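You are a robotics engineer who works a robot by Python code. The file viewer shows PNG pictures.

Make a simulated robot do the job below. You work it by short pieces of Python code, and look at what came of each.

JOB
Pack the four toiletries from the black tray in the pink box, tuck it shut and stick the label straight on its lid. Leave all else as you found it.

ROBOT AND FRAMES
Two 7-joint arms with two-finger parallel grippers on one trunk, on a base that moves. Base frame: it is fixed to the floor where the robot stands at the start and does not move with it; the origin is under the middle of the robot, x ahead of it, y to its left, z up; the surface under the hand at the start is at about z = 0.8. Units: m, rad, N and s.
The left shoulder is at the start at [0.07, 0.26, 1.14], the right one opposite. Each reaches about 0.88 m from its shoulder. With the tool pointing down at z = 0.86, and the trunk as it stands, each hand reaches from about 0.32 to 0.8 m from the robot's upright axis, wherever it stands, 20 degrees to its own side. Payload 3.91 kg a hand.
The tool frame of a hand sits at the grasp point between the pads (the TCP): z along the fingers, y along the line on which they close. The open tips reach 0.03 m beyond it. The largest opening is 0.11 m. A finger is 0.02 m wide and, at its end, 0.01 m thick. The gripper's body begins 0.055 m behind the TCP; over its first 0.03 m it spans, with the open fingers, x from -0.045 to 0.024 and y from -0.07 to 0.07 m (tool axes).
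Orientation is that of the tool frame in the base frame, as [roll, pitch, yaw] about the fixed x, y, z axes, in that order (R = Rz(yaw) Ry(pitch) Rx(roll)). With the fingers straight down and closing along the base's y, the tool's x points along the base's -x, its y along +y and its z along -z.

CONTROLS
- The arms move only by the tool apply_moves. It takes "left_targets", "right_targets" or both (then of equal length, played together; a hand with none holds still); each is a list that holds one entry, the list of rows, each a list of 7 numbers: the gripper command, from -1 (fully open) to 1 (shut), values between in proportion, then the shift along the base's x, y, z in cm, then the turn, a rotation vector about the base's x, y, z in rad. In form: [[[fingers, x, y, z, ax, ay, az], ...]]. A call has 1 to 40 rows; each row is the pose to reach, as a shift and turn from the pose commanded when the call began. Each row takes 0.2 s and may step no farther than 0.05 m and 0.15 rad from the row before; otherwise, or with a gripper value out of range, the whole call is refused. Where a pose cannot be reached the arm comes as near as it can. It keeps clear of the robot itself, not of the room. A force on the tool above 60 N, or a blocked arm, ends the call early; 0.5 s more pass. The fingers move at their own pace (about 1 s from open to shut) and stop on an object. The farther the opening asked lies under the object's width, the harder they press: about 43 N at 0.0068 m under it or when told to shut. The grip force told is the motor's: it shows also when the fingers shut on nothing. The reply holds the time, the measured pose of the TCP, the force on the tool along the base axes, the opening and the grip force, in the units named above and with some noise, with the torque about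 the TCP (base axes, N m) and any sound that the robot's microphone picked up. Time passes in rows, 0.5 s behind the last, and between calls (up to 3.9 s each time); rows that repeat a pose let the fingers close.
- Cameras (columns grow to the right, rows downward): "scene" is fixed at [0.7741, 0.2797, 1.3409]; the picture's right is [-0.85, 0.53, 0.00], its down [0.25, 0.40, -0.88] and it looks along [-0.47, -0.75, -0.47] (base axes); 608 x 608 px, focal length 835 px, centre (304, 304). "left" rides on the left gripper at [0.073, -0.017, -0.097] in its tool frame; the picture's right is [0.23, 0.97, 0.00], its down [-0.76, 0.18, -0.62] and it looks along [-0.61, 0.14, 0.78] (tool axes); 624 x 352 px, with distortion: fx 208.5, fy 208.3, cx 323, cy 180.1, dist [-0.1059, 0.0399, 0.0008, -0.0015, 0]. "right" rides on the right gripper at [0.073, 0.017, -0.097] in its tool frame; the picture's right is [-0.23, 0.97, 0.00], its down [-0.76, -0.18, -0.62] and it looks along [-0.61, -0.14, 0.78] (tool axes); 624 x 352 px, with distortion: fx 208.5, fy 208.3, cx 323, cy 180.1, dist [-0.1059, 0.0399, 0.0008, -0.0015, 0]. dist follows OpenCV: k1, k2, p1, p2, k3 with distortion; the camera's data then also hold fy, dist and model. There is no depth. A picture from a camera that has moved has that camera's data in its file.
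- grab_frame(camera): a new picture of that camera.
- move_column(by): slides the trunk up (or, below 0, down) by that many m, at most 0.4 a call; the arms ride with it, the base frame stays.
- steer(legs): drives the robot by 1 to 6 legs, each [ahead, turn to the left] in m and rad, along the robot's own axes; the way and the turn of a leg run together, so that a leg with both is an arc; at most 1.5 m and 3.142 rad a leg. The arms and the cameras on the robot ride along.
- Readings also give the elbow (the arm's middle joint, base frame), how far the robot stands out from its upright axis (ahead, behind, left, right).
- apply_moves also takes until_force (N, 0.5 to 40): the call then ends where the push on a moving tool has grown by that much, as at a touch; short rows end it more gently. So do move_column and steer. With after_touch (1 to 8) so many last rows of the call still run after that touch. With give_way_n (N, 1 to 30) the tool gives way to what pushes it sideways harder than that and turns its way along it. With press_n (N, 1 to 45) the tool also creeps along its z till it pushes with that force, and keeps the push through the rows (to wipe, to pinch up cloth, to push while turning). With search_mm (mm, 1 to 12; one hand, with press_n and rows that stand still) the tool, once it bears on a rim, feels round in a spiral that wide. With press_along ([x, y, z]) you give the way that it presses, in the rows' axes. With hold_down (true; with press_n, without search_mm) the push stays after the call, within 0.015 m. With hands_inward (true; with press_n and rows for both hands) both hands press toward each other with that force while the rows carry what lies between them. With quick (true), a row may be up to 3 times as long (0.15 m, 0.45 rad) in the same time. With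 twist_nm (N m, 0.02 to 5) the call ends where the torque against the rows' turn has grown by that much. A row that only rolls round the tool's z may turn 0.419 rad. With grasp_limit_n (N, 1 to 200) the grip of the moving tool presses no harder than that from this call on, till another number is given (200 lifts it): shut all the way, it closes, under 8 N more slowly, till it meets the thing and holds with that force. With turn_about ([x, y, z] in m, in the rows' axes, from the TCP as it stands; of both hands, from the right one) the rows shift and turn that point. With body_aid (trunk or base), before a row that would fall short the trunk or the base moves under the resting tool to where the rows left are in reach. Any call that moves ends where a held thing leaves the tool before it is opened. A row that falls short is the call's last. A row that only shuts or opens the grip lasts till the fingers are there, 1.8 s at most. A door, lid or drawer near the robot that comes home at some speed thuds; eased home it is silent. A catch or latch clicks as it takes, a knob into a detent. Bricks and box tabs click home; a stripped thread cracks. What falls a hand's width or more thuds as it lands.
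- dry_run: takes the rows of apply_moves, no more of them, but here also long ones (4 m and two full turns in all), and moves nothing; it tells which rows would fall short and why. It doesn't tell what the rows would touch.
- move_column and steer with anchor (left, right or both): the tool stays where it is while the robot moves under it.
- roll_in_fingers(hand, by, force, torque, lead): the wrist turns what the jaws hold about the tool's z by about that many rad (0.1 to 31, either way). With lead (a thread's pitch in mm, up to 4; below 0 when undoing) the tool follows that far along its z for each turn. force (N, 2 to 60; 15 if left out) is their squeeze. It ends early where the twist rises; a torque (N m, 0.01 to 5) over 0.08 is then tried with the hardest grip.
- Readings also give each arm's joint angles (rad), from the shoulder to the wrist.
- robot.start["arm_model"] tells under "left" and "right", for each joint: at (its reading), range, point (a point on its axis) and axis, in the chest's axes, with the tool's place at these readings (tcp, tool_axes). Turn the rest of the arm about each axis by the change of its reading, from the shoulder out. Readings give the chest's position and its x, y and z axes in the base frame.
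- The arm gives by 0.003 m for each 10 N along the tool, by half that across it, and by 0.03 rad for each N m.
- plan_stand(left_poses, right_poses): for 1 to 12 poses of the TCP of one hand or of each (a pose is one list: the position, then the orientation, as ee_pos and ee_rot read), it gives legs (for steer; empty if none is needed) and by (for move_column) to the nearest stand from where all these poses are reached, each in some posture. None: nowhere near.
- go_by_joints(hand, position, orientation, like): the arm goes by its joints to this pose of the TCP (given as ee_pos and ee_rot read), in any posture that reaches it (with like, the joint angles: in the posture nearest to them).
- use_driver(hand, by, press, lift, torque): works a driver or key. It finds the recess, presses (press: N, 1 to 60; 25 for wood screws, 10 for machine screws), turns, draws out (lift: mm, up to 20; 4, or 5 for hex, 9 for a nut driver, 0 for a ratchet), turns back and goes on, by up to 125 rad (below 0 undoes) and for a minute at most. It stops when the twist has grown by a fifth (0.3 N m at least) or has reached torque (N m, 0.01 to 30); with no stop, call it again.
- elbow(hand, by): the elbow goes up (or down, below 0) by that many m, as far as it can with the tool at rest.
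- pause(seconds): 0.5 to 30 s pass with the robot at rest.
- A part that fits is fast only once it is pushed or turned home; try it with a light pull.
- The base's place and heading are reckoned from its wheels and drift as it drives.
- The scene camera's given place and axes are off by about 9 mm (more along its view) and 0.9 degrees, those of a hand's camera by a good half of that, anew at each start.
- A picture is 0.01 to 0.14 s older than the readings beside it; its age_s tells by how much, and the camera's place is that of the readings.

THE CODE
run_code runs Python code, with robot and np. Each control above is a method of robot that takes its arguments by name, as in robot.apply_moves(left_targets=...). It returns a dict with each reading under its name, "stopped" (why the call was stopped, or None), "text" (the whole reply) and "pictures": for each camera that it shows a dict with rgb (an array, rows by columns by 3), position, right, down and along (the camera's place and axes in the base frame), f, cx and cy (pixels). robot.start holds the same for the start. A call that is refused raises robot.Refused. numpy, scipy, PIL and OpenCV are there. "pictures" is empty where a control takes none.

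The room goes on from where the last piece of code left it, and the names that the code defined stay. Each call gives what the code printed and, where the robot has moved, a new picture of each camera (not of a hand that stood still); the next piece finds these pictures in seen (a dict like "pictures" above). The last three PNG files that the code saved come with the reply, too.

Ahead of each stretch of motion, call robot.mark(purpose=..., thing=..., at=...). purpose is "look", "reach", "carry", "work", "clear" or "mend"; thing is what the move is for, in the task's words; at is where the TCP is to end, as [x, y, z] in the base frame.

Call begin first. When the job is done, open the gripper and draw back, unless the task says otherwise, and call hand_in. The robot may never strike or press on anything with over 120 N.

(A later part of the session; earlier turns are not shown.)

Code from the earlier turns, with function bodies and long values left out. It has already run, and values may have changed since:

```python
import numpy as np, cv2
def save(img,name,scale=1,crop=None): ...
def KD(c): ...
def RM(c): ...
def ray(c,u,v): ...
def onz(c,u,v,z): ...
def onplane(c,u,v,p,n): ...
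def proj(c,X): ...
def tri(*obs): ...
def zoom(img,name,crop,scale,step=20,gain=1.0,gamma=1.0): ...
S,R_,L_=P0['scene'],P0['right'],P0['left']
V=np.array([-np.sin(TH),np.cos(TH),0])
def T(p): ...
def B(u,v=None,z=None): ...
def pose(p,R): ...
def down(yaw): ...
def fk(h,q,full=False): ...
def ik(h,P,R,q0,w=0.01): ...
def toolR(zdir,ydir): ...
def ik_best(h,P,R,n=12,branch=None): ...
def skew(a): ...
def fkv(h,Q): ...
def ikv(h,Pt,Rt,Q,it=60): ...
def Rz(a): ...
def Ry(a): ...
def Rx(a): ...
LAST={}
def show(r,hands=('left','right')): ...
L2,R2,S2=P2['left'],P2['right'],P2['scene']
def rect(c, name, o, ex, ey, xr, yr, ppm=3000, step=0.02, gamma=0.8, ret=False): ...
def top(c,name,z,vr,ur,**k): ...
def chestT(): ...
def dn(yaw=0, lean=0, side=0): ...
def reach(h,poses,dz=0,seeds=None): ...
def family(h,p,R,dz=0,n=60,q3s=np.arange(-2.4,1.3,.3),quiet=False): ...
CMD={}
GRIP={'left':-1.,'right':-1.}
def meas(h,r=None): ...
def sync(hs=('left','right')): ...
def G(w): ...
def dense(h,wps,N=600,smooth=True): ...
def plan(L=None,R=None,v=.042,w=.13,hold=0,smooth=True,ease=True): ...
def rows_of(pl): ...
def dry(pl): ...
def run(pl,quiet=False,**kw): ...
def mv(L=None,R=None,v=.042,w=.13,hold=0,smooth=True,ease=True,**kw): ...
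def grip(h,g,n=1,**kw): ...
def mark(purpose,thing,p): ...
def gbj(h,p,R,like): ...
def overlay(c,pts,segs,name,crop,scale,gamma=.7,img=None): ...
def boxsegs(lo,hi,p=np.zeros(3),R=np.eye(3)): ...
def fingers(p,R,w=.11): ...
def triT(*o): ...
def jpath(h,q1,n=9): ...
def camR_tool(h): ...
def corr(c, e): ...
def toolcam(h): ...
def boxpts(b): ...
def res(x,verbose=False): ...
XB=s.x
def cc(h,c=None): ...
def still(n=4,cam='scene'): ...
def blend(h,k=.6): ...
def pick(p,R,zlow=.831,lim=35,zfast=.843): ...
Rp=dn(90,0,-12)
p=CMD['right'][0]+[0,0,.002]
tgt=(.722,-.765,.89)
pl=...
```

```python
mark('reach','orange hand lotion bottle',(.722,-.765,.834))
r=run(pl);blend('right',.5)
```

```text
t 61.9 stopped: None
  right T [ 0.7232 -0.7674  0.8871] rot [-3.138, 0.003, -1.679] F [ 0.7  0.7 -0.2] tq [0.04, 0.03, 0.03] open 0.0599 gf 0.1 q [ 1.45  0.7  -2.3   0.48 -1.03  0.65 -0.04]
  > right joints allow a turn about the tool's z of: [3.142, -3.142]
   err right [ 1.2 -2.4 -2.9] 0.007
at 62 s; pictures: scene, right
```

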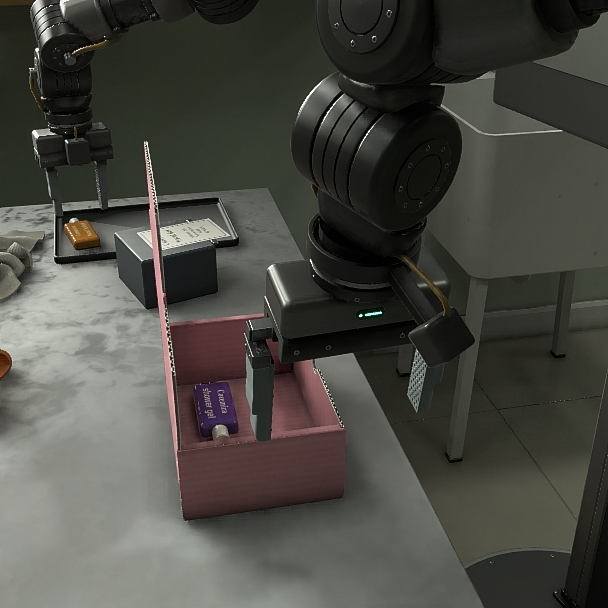

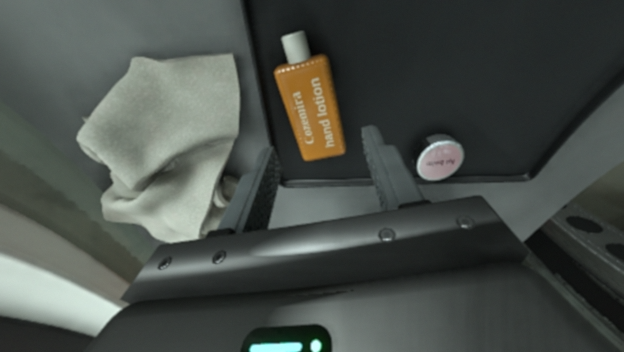

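```python
P10=dict(seen)
top(cc('right'),'r1.png',.820,(-.68,-.90),(.56,.80),ppm=4500,gamma=.7,step=.01)
```

```text
at 62 s; pictures: r1.png
```

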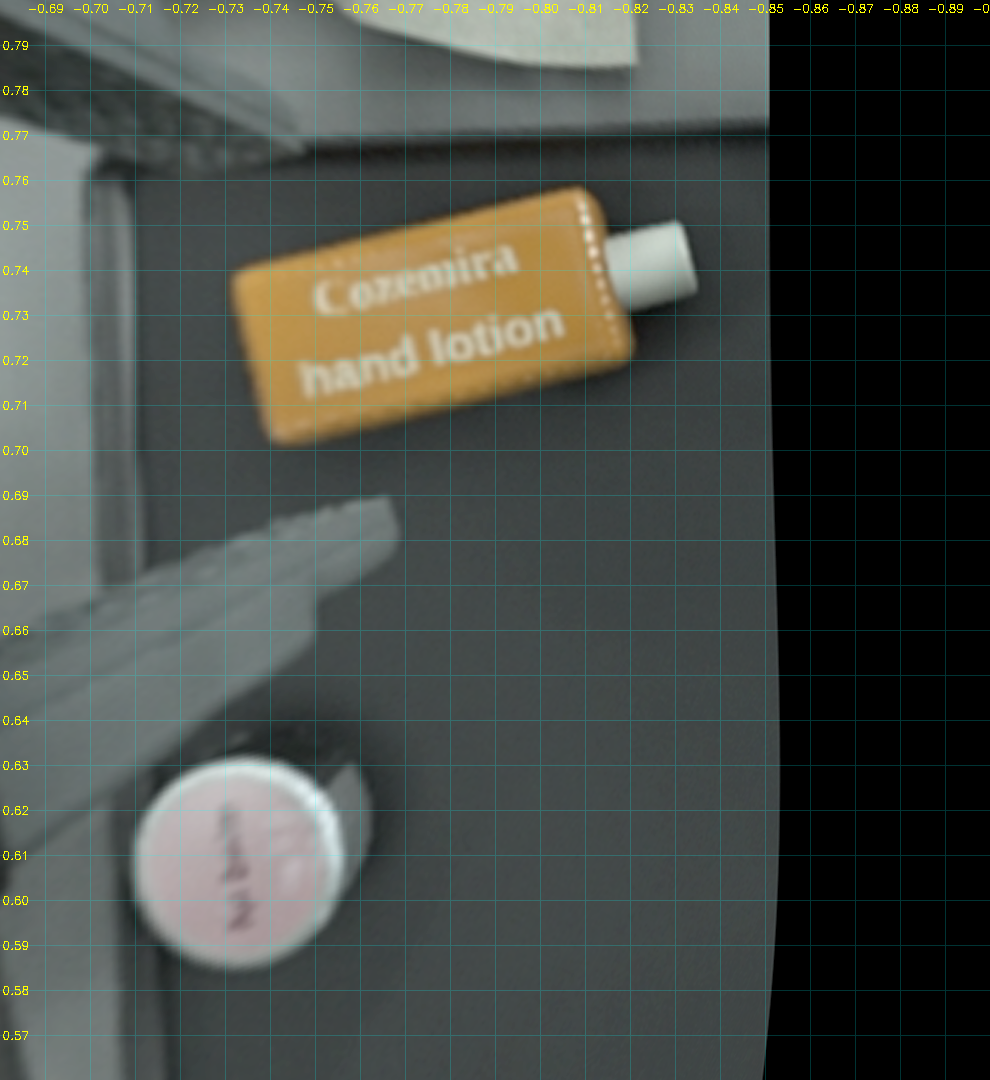

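```python
p,_=meas('right');CMD['right']=(np.r_[p[:2],CMD['right'][0][2]],CMD['right'][1])
GRIP['right']=G(.052)
r=pick((.725,-.768),dn(103.5),zfast=.855)
```

```text
t 64.8 stopped: stopped in row 5 (right hand): the force on the tool changed by as much as was asked; the commanded pose now lies on the row's line, as far along as the tool got
  right T [ 0.7249 -0.7643  0.8339] rot [-3.138, 0.003, -1.681] F [-0.1  0.7  0.5] tq [-0.02, 0.04, 0.02] open 0.0522 gf 0.8 q [ 1.29  0.6  -2.47  0.3  -0.78  0.84  0.14]
  > right joints allow a turn about the tool's z of: [2.793, -3.142]
  > stopped in row 5 (right hand): the force on the tool changed by as much as was asked; the commanded pose now lies on the row's line, as far along as the tool got
   err right [0. 0. 0.] 0.0
t 65.8 stopped: None
  right T [ 0.7252 -0.7644  0.8355] rot [-3.138, 0.004, -1.681] F [-0.2 -0.3 -0.2] tq [0.04, 0.01, -0.04] open 0.0413 gf 33.3 q [ 1.3   0.6  -2.47  0.3  -0.79  0.84  0.13]
  > right joints allow a turn about the tool's z of: [2.793, -3.142]
   err right [ 0.3 -0.1  0.6] 0.001
at 66 s; pictures: scene, right
```

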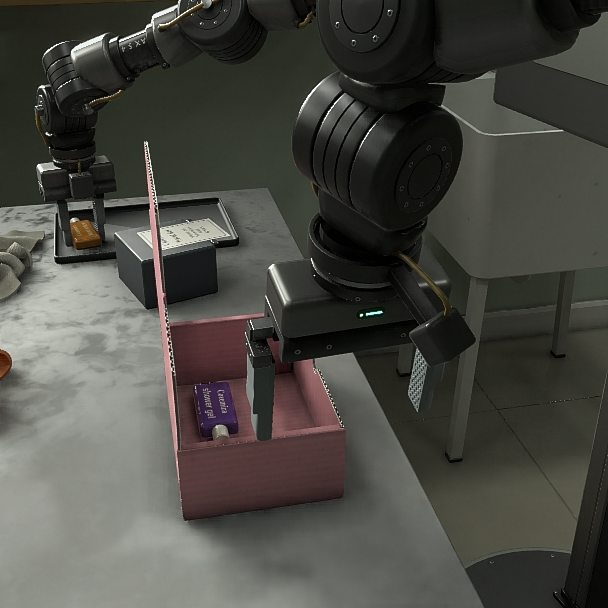

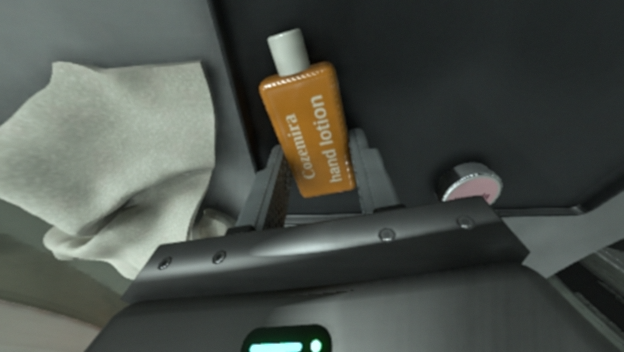

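```python
Rp=dn(90)
pl=plan(R=[((.72,-.76,.895),dn(103)),((.66,-.68,.955),dn(101)),((.535,-.44,.962),dn(95)),((.516,-.26,.955),Rp),((.515,-.212,.905),Rp),((.515,-.212,.875),Rp)],v=.04)
mark('carry','orange hand lotion bottle',(.515,-.212,.835))
r=run(pl);blend('right',.6)
```

```text
t 70.4 stopped: None
  right T [ 0.5166 -0.2121  0.8773] rot [3.141, 0.002, -1.923] F [ 0.5 -0.1 -0.6] tq [0.02, -0.01, 0.01] open 0.0408 gf 32.5 q [ 1.52  0.06 -2.01  1.61 -1.13 -0.06  1.74]
  > right joints allow a turn about the tool's z of: [1.222, -4.887]
   err right [ 1.6 -0.1  2.3] 0.005
at 70 s; pictures: scene, right
```

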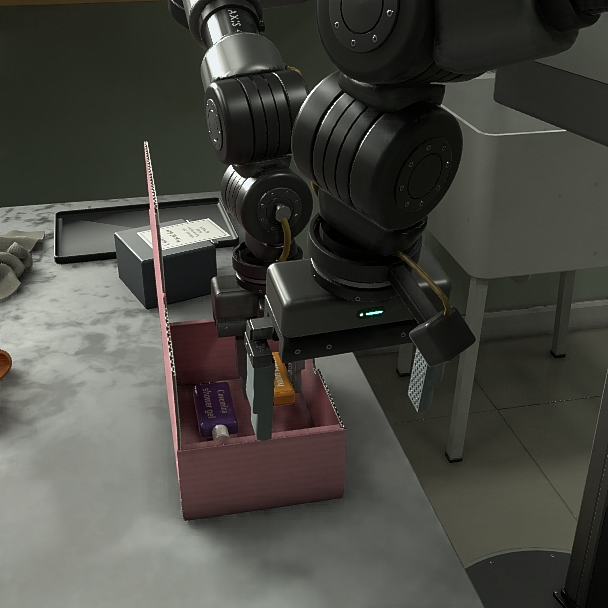

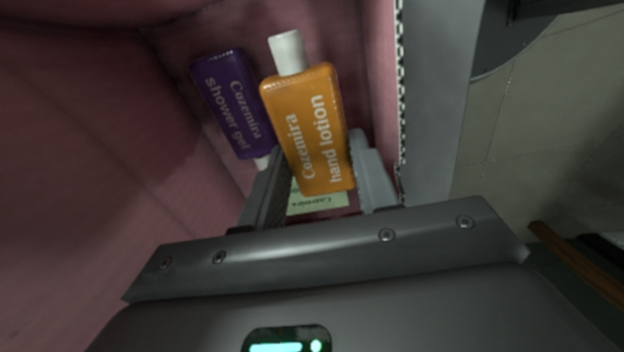

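```python
P11=dict(seen)
top(cc('right'),'r1.png',.820,(-.08,-.34),(.44,.64),ppm=4500,gamma=.6,step=.01)
```

```text
at 70 s; pictures: r1.png
```

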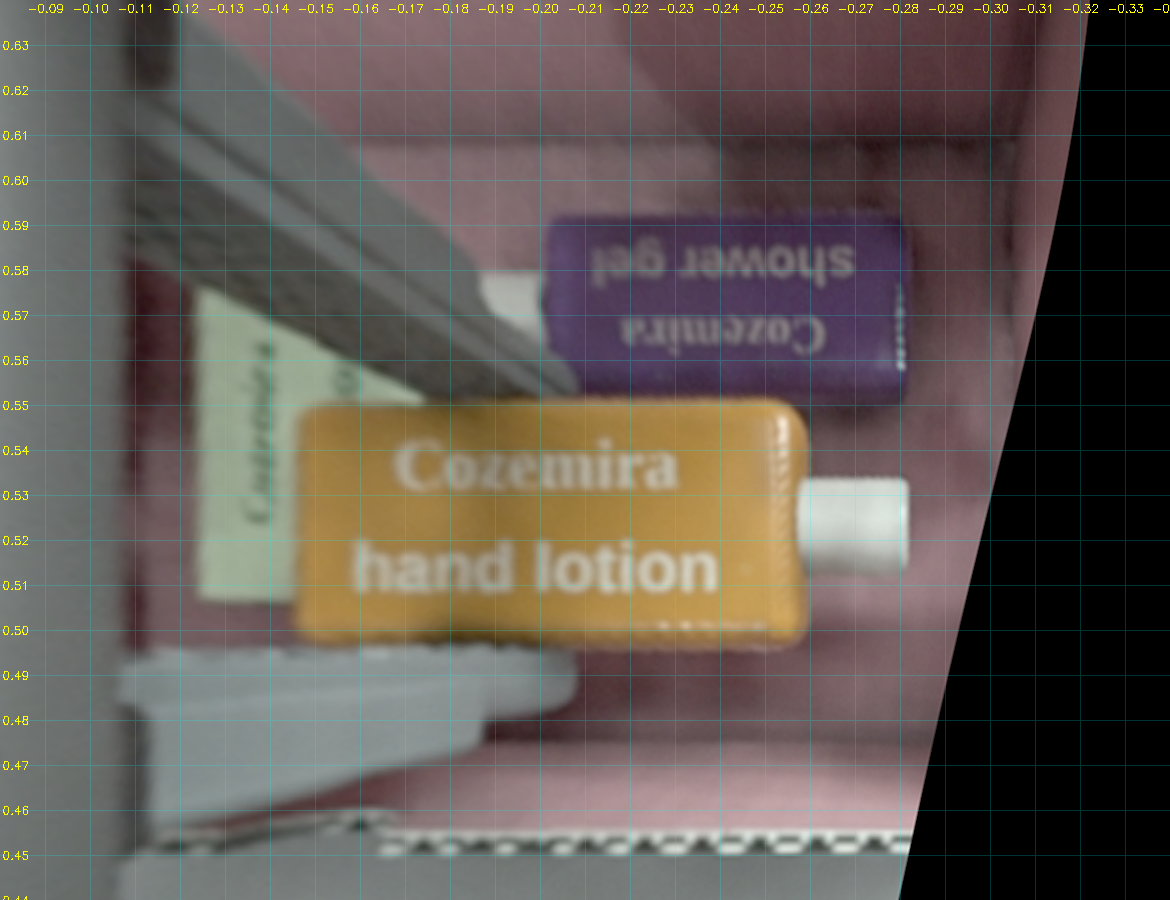

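```python
mv(R=[((.516,-.212,.845),Rp)],v=.02,quiet=True)
r=mv(R=[((.516,-.212,.831),Rp)],v=.005,until_force=3,ease=False)
p=CMD['right'][0]+[0,0,.001]
mark('clear','orange hand lotion bottle',p+[0,0,.07])
r=run({'right':[(p,Rp,G(.049))]*2})
```

```text
t 73.0 stopped: stopped in row 3 (right hand): the force on the tool changed by as much as was asked; the commanded pose now lies on the row's line, as far along as the tool got
  right T [ 0.5138 -0.2115  0.8333] rot [3.141, 0.002, -1.923] F [ 0.6 -0.1 -0.3] tq [0.0, -0.03, 0.0] open 0.0408 gf 32.4 q [ 1.44  0.04 -2.04  1.53 -1.09 -0.11  1.69]
  > right joints allow a turn about the tool's z of: [1.396, -4.887]
  > stopped in row 3 (right hand): the force on the tool changed by as much as was asked; the commanded pose now lies on the row's line, as far along as the tool got
   err right [0. 0. 0.] 0.0
t 73.6 stopped: None
  right T [ 0.5162 -0.214   0.835 ] rot [-3.14, -0.007, -1.915] F [-0.2 -0.5  0.2] tq [0.01, 0.01, -0.03] open 0.0489 gf 0.2 q [ 1.44  0.04 -2.05  1.52 -1.09 -0.1   1.68]
  > right joints allow a turn about the tool's z of: [1.396, -4.887]
   err right [ 2.4 -2.4  0.7] 0.008
at 74 s; pictures: scene, right
```

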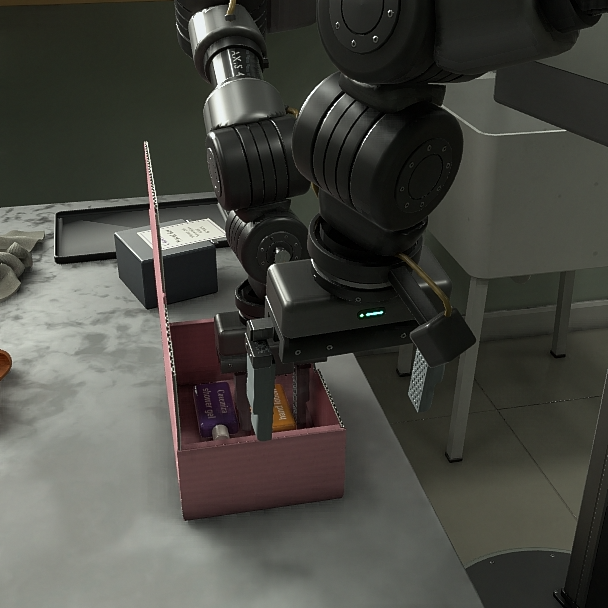

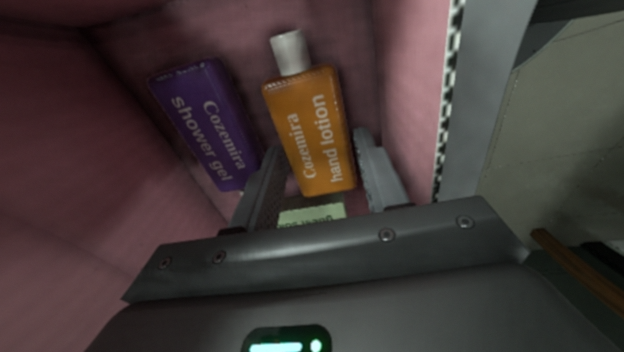

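```python
blend('right',.5);p=CMD['right'][0]
pl=plan(R=[(p+[0,0,.06],Rp,G(.049)),((.52,-.27,.95),Rp),((.535,-.45,.955),Rp,G(.072)),((.595,-.69,.94),Rp),((.605,-.733,.885),Rp)],v=.046)
mark('reach','lip balm tin',(.605,-.733,.834))
r=run(pl);blend('right',.5)
```

```text
t 77.4 stopped: None
  right T [ 0.6042 -0.7337  0.8841] rot [3.14, -0.006, -1.913] F [ 0.9 -0.3  0.1] tq [-0.02, 0.01, -0.02] open 0.072 gf 0.0 q [ 1.62  1.13 -2.15  1.44 -1.04  0.08  0.52]
  > right joints allow a turn about the tool's z of: [2.618, -3.665]
   err right [-0.8 -0.7 -0.9] 0.008
at 77 s; pictures: scene, right
```

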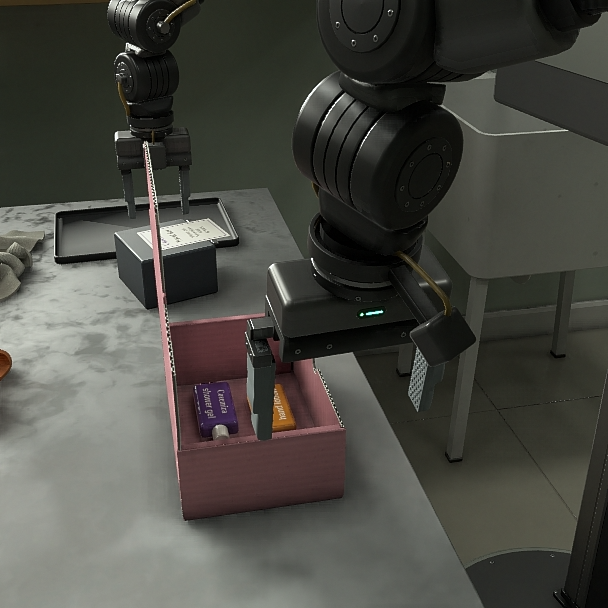

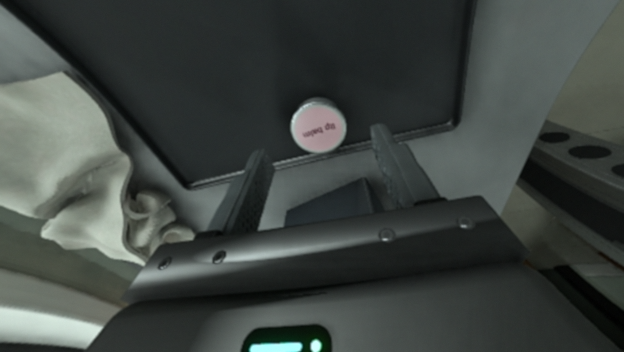

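```python
P12=dict(seen)
top(cc('right'),'r1.png',.820,(-.66,-.80),(.53,.68),ppm=4500,gamma=.7,step=.01)
zoom(seen['right']['rgb'],'r2.png',(140,90,520,260),3,gamma=.7)
zoom(seen['scene']['rgb'],'s1.png',(130,290,370,530),4,gamma=.8)
```

```text
at 77 s; pictures: r1.png, r2.png, s1.png
```

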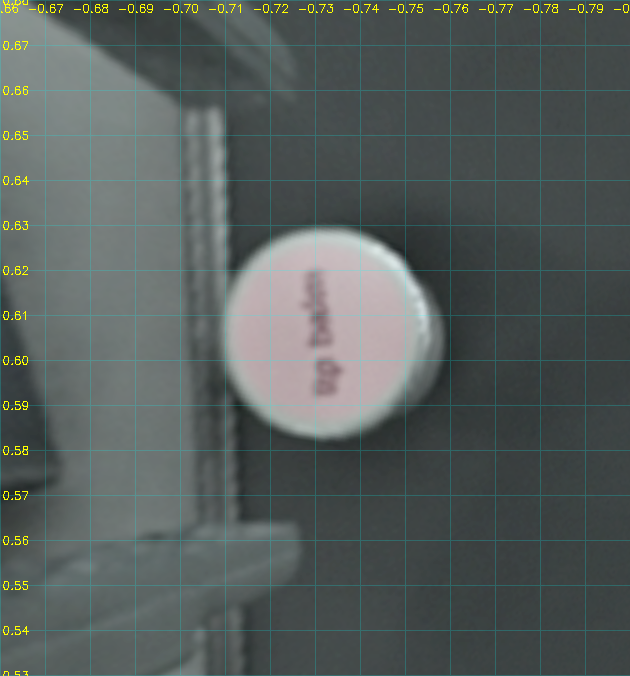

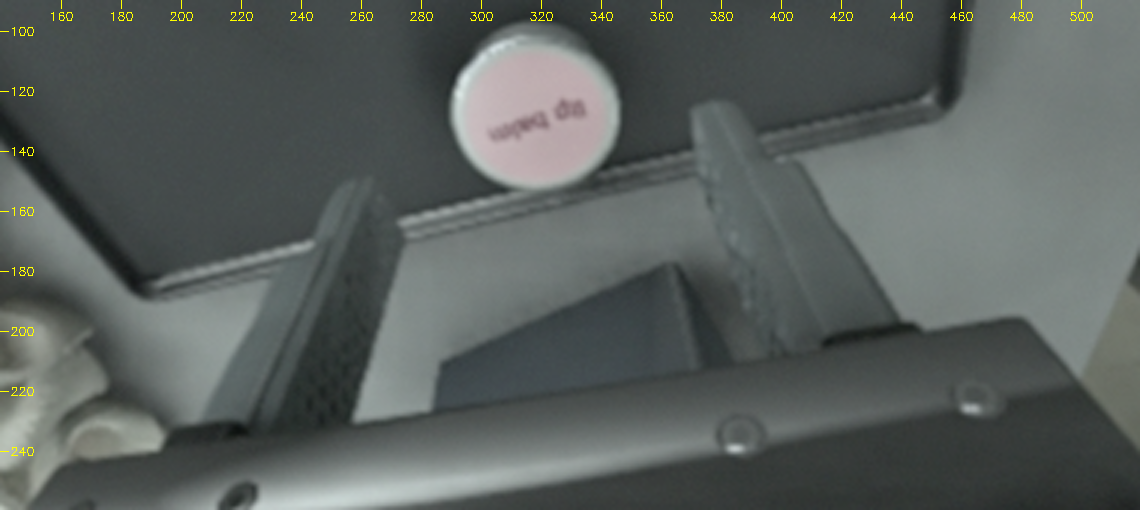

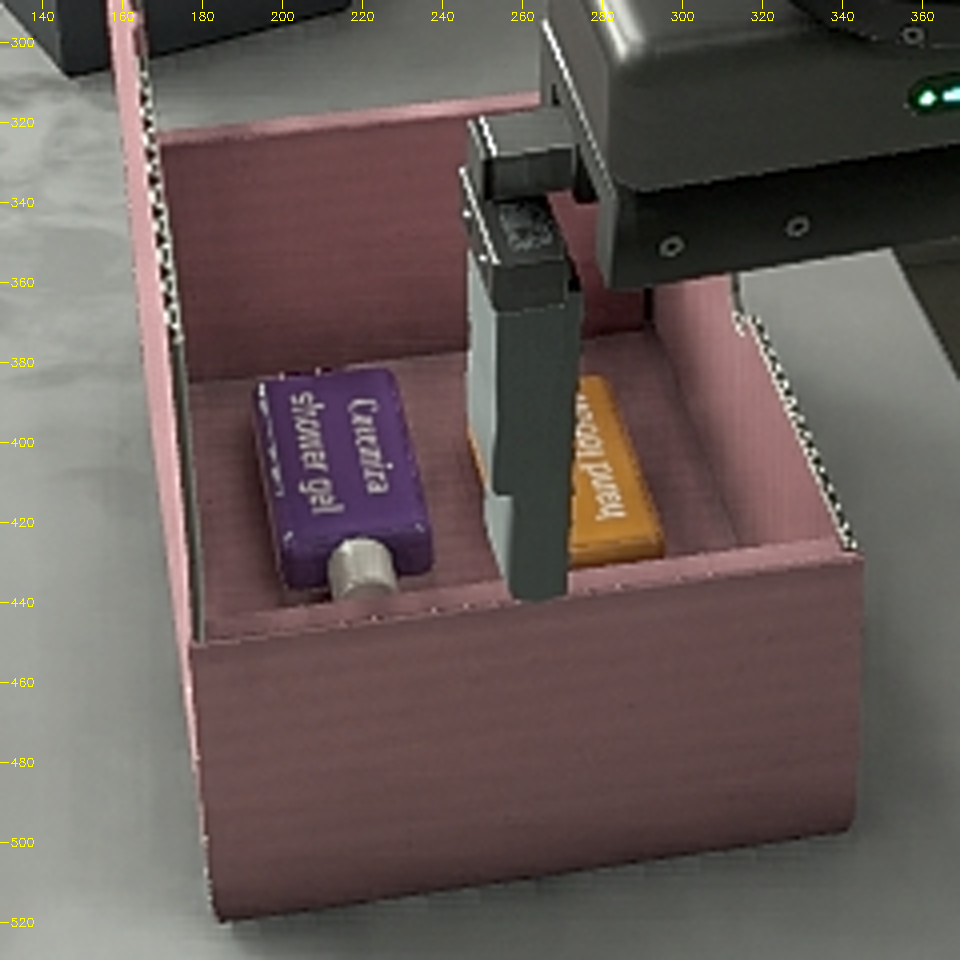

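```python
r=pick((.606,-.7325),dn(90))
```

```text
t 80.0 stopped: stopped in row 3 (right hand): the force on the tool changed by as much as was asked; the commanded pose now lies on the row's line, as far along as the tool got
  right T [ 0.6057 -0.732   0.8344] rot [-3.141, -0.006, -1.913] F [-0.   0.1  0.9] tq [0.01, 0.0, 0.01] open 0.072 gf 0.1 q [ 1.47  1.07 -2.14  1.35 -0.92  0.09  0.51]
  > right joints allow a turn about the tool's z of: [2.618, -3.665]
  > stopped in row 3 (right hand): the force on the tool changed by as much as was asked; the commanded pose now lies on the row's line, as far along as the tool got
   err right [0. 0. 0.] 0.0
t 81.2 stopped: None
  right T [ 0.605 -0.733  0.835] rot [-3.141, 0.0, -1.914] F [0.4 0.9 0. ] tq [0.02, 0.02, 0.0] open 0.0457 gf 24.6 q [ 1.48  1.08 -2.14  1.35 -0.92  0.09  0.5 ]
  > right joints allow a turn about the tool's z of: [2.618, -3.665]
   err right [-0.7 -1.  -0.4] 0.006
at 81 s; pictures: scene, right
```

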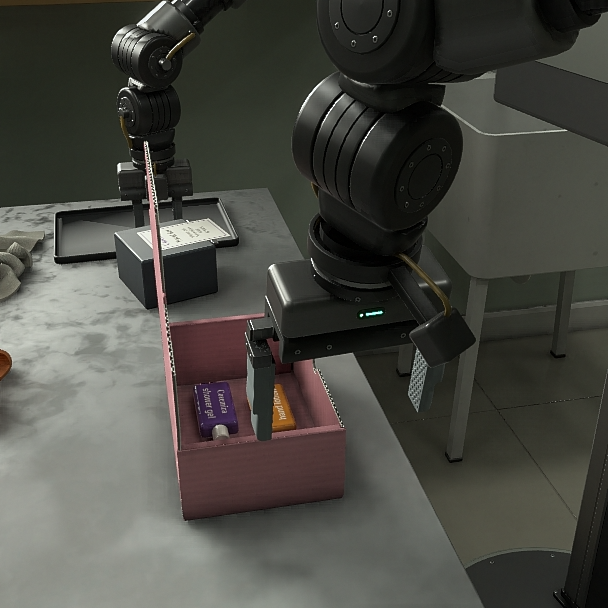

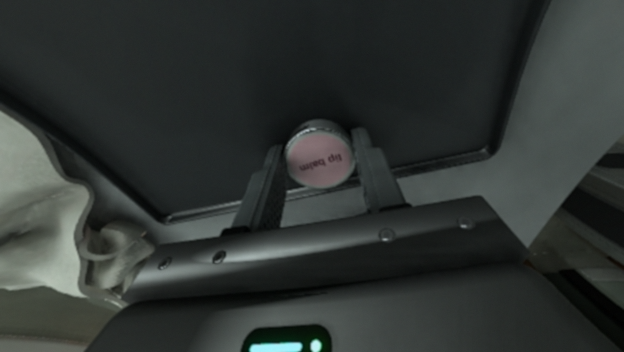

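```python
pl=plan(R=[((.603,-.732,.895),Rp),((.575,-.66,.955),Rp),((.532,-.43,.958),Rp),((.535,-.21,.952),Rp),((.544,-.15,.905),Rp),((.544,-.149,.864),Rp)],v=.04)
mark('carry','lip balm tin',(.544,-.149,.853))
r=run(pl);blend('right',.6)
if not r['stopped']:
    r=mv(R=[((.544,-.149,.848),Rp)],v=.005,until_force=3,ease=False)
```

```text
t 85.8 stopped: None
  right T [ 0.5416 -0.1486  0.862 ] rot [3.141, 0.006, -1.924] F [0.2 0.2 0. ] tq [0.0, 0.01, 0.02] open 0.0454 gf 34.0 q [ 1.48 -0.11 -2.01  1.28 -1.12  0.03  1.61]
  > right joints allow a turn about the tool's z of: [1.571, -4.887]
   err right [-2.4  0.4 -2. ] 0.008
t 87.2 stopped: stopped in row 3 (right hand): the force on the tool changed by as much as was asked; the commanded pose now lies on the row's line, as far along as the tool got
  right T [ 0.5437 -0.1497  0.8518] rot [3.141, 0.006, -1.924] F [-0.6 -0.1  0.5] tq [0.01, -0.03, -0.02] open 0.0454 gf 33.7 q [ 1.46 -0.12 -2.02  1.24 -1.11  0.03  1.59]
  > right joints allow a turn about the tool's z of: [1.571, -4.887]
  > stopped in row 3 (right hand): the force on the tool changed by as much as was asked; the commanded pose now lies on the row's line, as far along as the tool got
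   err right [0. 0. 0.] 0.0
at 87 s; pictures: scene, right
```

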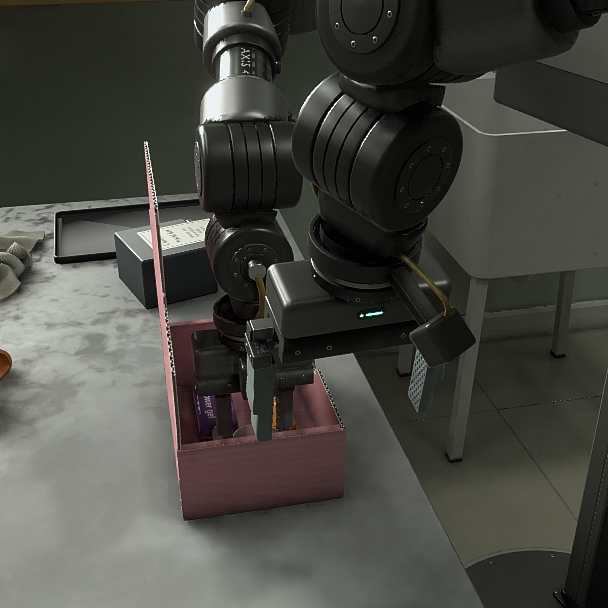

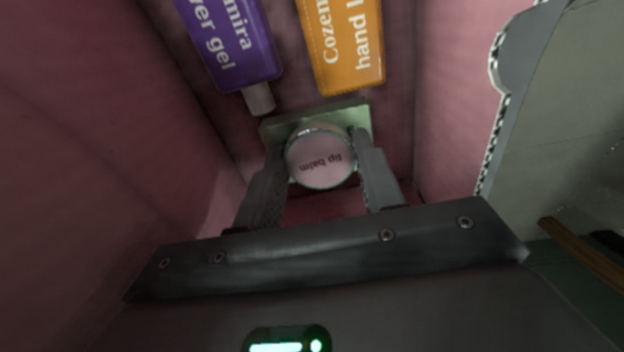

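```python
cl=cc('left',L2)
rect(cl,'l1.png',(.6200,0,.881),(0,1,0),(.02,0,1),(.0,-.40),(.24,-.02),ppm=3000,step=.01,gamma=.6)
rect(cc('left',L_),'l2.png',(.6200+XB[14],XB[15],.881),(0,1,0),(.02,0,1),(.0,-.30),(.2,-.02),ppm=3000,step=.01,gamma=.6)
cs=cc('scene',S)
for n,(u,v,vv) in dict(topfar=(145,141.5,-.305),topnear=(156,207,-.097),lidc=(164,295,-.097),df1=(174,375,-.023)).items():
    print(n,T(onplane(cs,u,v,V*(vv+XB[15]),V))-[XB[14],XB[15],0])
```

```text
topfar [ 0.6221 -0.305   1.0982]
topnear [ 0.6211 -0.097   1.1073]
lidc [ 0.6208 -0.097   1.0296]
df1 [ 0.62   -0.023   0.9976]
at 87 s; pictures: l1.png, l2.png
```

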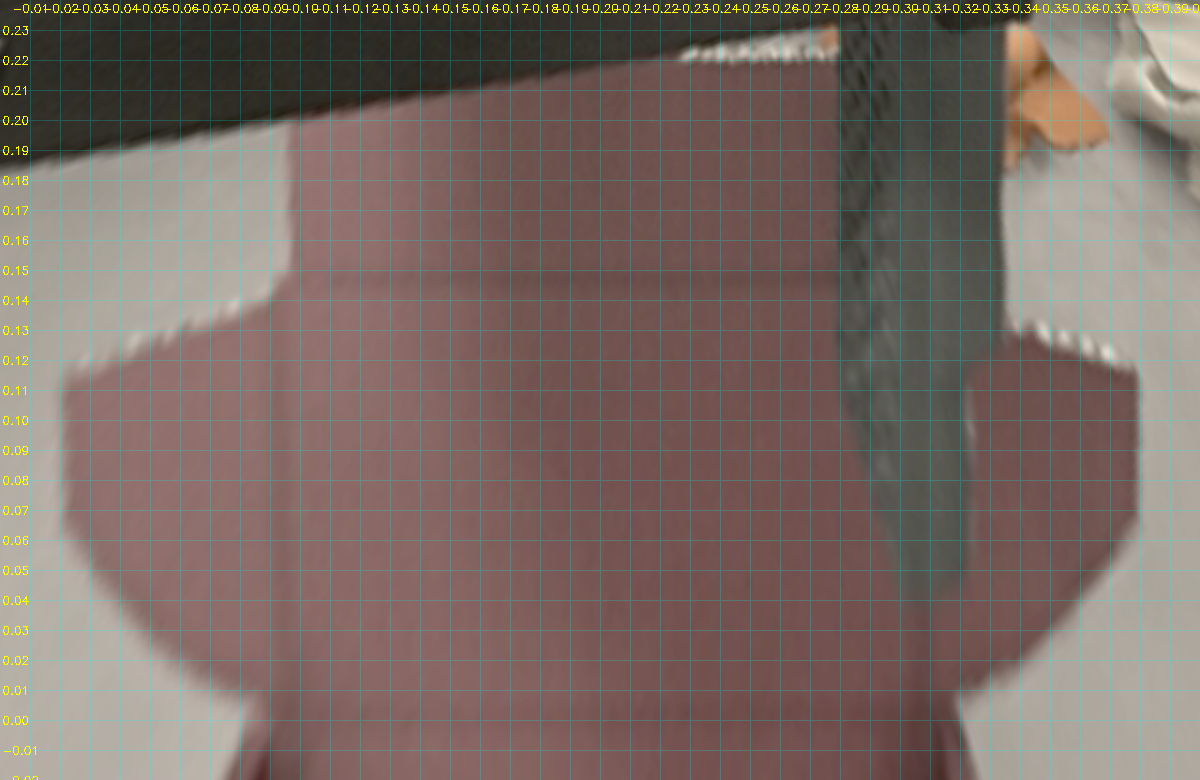

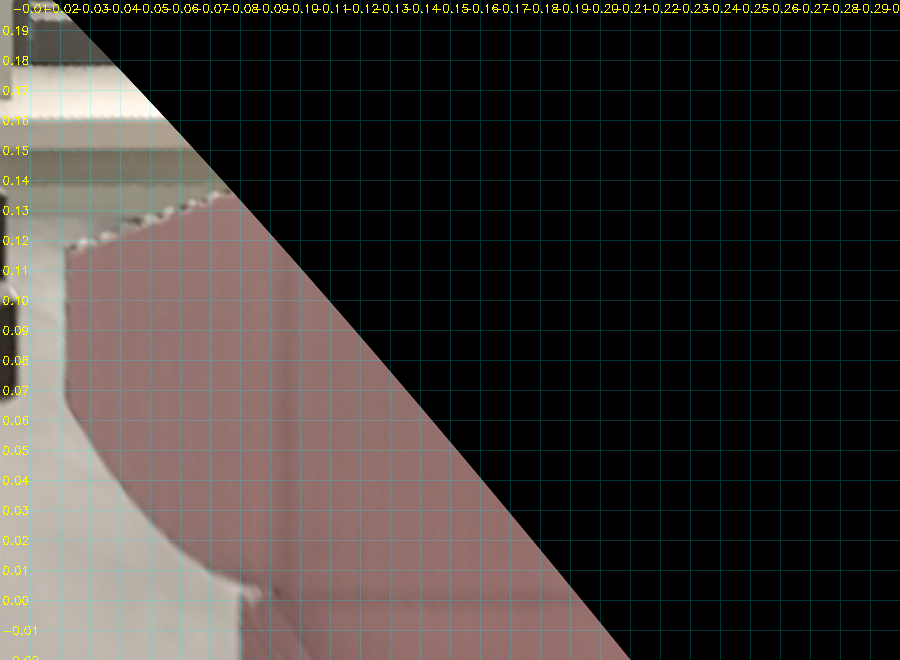

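```python
p=CMD['right'][0]+[0,0,.001]
mark('clear','lip balm tin',p+[0,0,.07])
r=run({'right':[(p,Rp,G(.06))]*2},quiet=True)
def flap_tcp(phi,side,r=.055,z=.99,uc=.621):
    # side -1 right, +1 left; TCP of the open hand whose rear finger holds the flap at phi
    vc=-.2015+side*.1055;a=np.radians(phi);d=np.array([-np.sin(a),side*np.cos(a)]);n=np.array([np.cos(a),side*np.sin(a)])
    c=np.array([uc,vc])+r*d+.002*n;k=np.clip((phi-75)/30,0,1)
    return np.array([c[0]-.013*k-.055,c[1]+side*.01,z])
print([flap_tcp(a,-1).round(3) for a in (0,30,60,90,110,135)])
p0=flap_tcp(-6,-1)
pl=plan(R=[(p+[-.004,0,.06],Rp,G(.06)),((.533,-.21,.965),Rp),((.533,-.37,.99),Rp,-1.),((.548,-.405,.99),Rp),((.574,-.40,.99),Rp),(p0,Rp)],v=.035)
dry(pl)
mark('reach','right dust flap of the pink box',p0)
r=run(pl);blend('right',.5)
```

```text
[array([ 0.568, -0.372,  0.99 ]), array([ 0.54 , -0.366,  0.99 ]), array([ 0.519, -0.346,  0.99 ]), array([ 0.504, -0.319,  0.99 ]), array([ 0.501, -0.3  ,  0.99 ]), array([ 0.513, -0.28 ,  0.99 ])]
dry 14 rows: every row is in reach
t 91.0 stopped: None
  right T [ 0.5781 -0.3707  0.9902] rot [-3.141, -0.002, -1.915] F [-0.1  0.2 -0.1] tq [-0.02, 0.02, 0.04] open 0.1099 gf 0.1 q [ 1.77  0.49 -1.98  1.87 -1.22  0.08  1.54]
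  > right joints allow a turn about the tool's z of: [1.396, -4.538]
   err right [4.3 0.8 0.2] 0.004
at 91 s; pictures: scene, right
```

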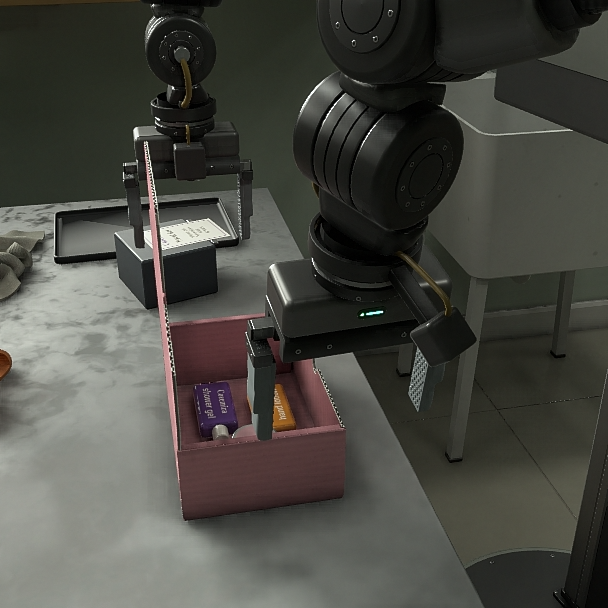

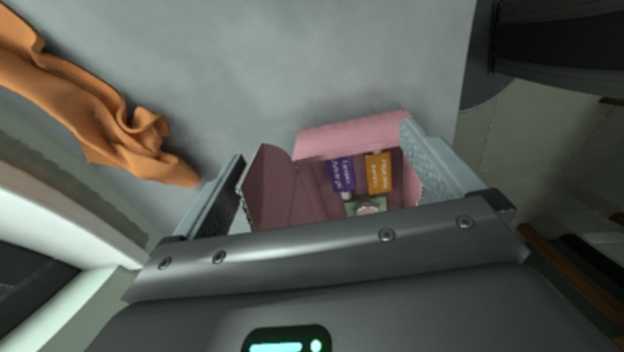

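```python
mark('work','right dust flap of the pink box',flap_tcp(60,-1))
r=mv(R=[(flap_tcp(a,-1),Rp) for a in (10,25,40,60)],v=.012,hold=2)
```

```text
t 93.1 stopped: None
  right T [ 0.5204 -0.347   0.9908] rot [-3.139, -0.003, -1.917] F [ 0.2 -0.   0.6] tq [-0.02, -0.02, 0.01] open 0.1099 gf 0.0 q [ 1.78  0.44 -1.96  2.06 -1.22  0.03  1.78]
  > right joints allow a turn about the tool's z of: [1.222, -4.887]
   err right [ 1.  -0.8  0.8] 0.004
at 93 s; pictures: scene, right
```

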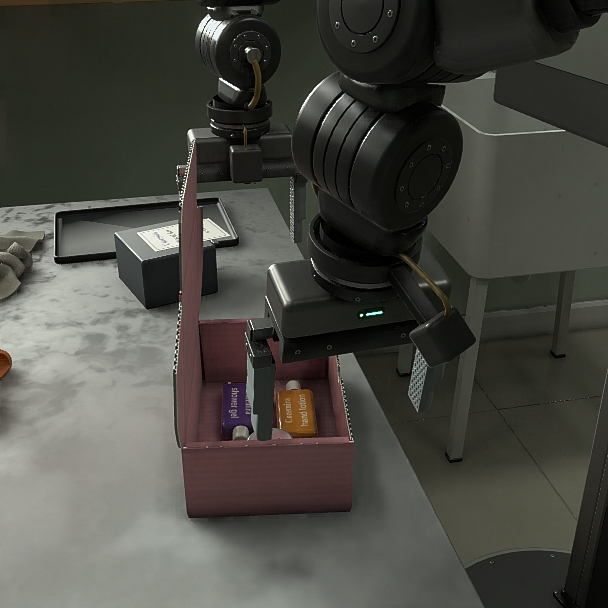

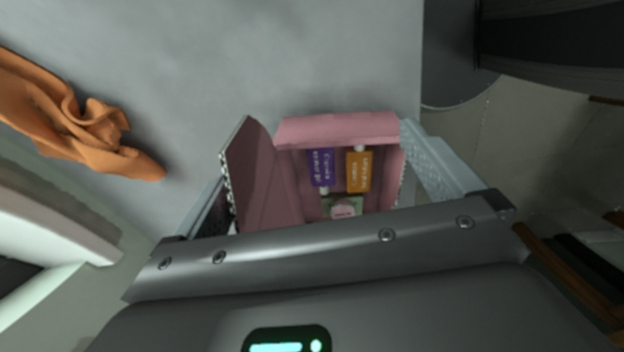

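```python
P13=dict(seen)
zoom(seen['scene']['rgb'],'s1.png',(150,120,380,530),3,step=10,gamma=.7)
zoom(seen['right']['rgb'],'r1.png',(190,95,450,245),5,step=10,gamma=.7)
r=robot.grab_frame(camera='left');P13['left']=r['pictures']['left']
zoom(P13['left']['rgb'],'l1.png',(240,100,440,240),6,step=10,gamma=.7)
print(LAST['r']['text'])
```

```text
time_s: 93.1
left_ee_pos: [0.4937, -0.1253, 1.0198]
left_ee_rot: [-3.141, 0.211, 1.306]
left_contact_force: [0.2, -0.2, -0.3]
left_mean force: [-0.13, 0.06, -0.04]
left_torque: [0.0, 0.05, 0.03]
left_opening: 0.1098
left_gripper_force: 0.0
left_joint angles: [1.874, 0.609, -2.058, 1.864, -1.012, 0.239, 1.15]
left_elbow: [0.4047, 0.1312, 1.3571]
right_ee_pos: [0.3712, -0.5034, 0.9908]
right_ee_rot: [-3.139, -0.003, -1.917]
right_contact_force: [0.2, -0.1, 0.6]
right_mean force: [0.26, -0.15, 0.06]
right_torque: [-0.02, -0.02, 0.01]
right_opening: 0.1099
right_gripper_force: 0.0
right_joint angles: [1.782, 0.438, -1.958, 2.063, -1.222, 0.03, 1.78]
right_elbow: [0.3051, -0.7143, 1.3384]
right joints allow a turn about the tool's z of: [1.222, -4.887]
trunk travel left (down, up): [-0.786, 0.154]
robot x, y, heading: [-0.0525, -0.2584, -0.152]
stands out: [0.584, 0.284, 0.532, 0.467]
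chest position: [-0.047, -0.2584, 1.2748]
chest axes: [[0.9879, -0.155, -0.0003], [0.155, 0.9879, 0.0001], [0.0003, -0.0001, 1.0]]
at 93 s; pictures: s1.png, r1.png, l1.png
```

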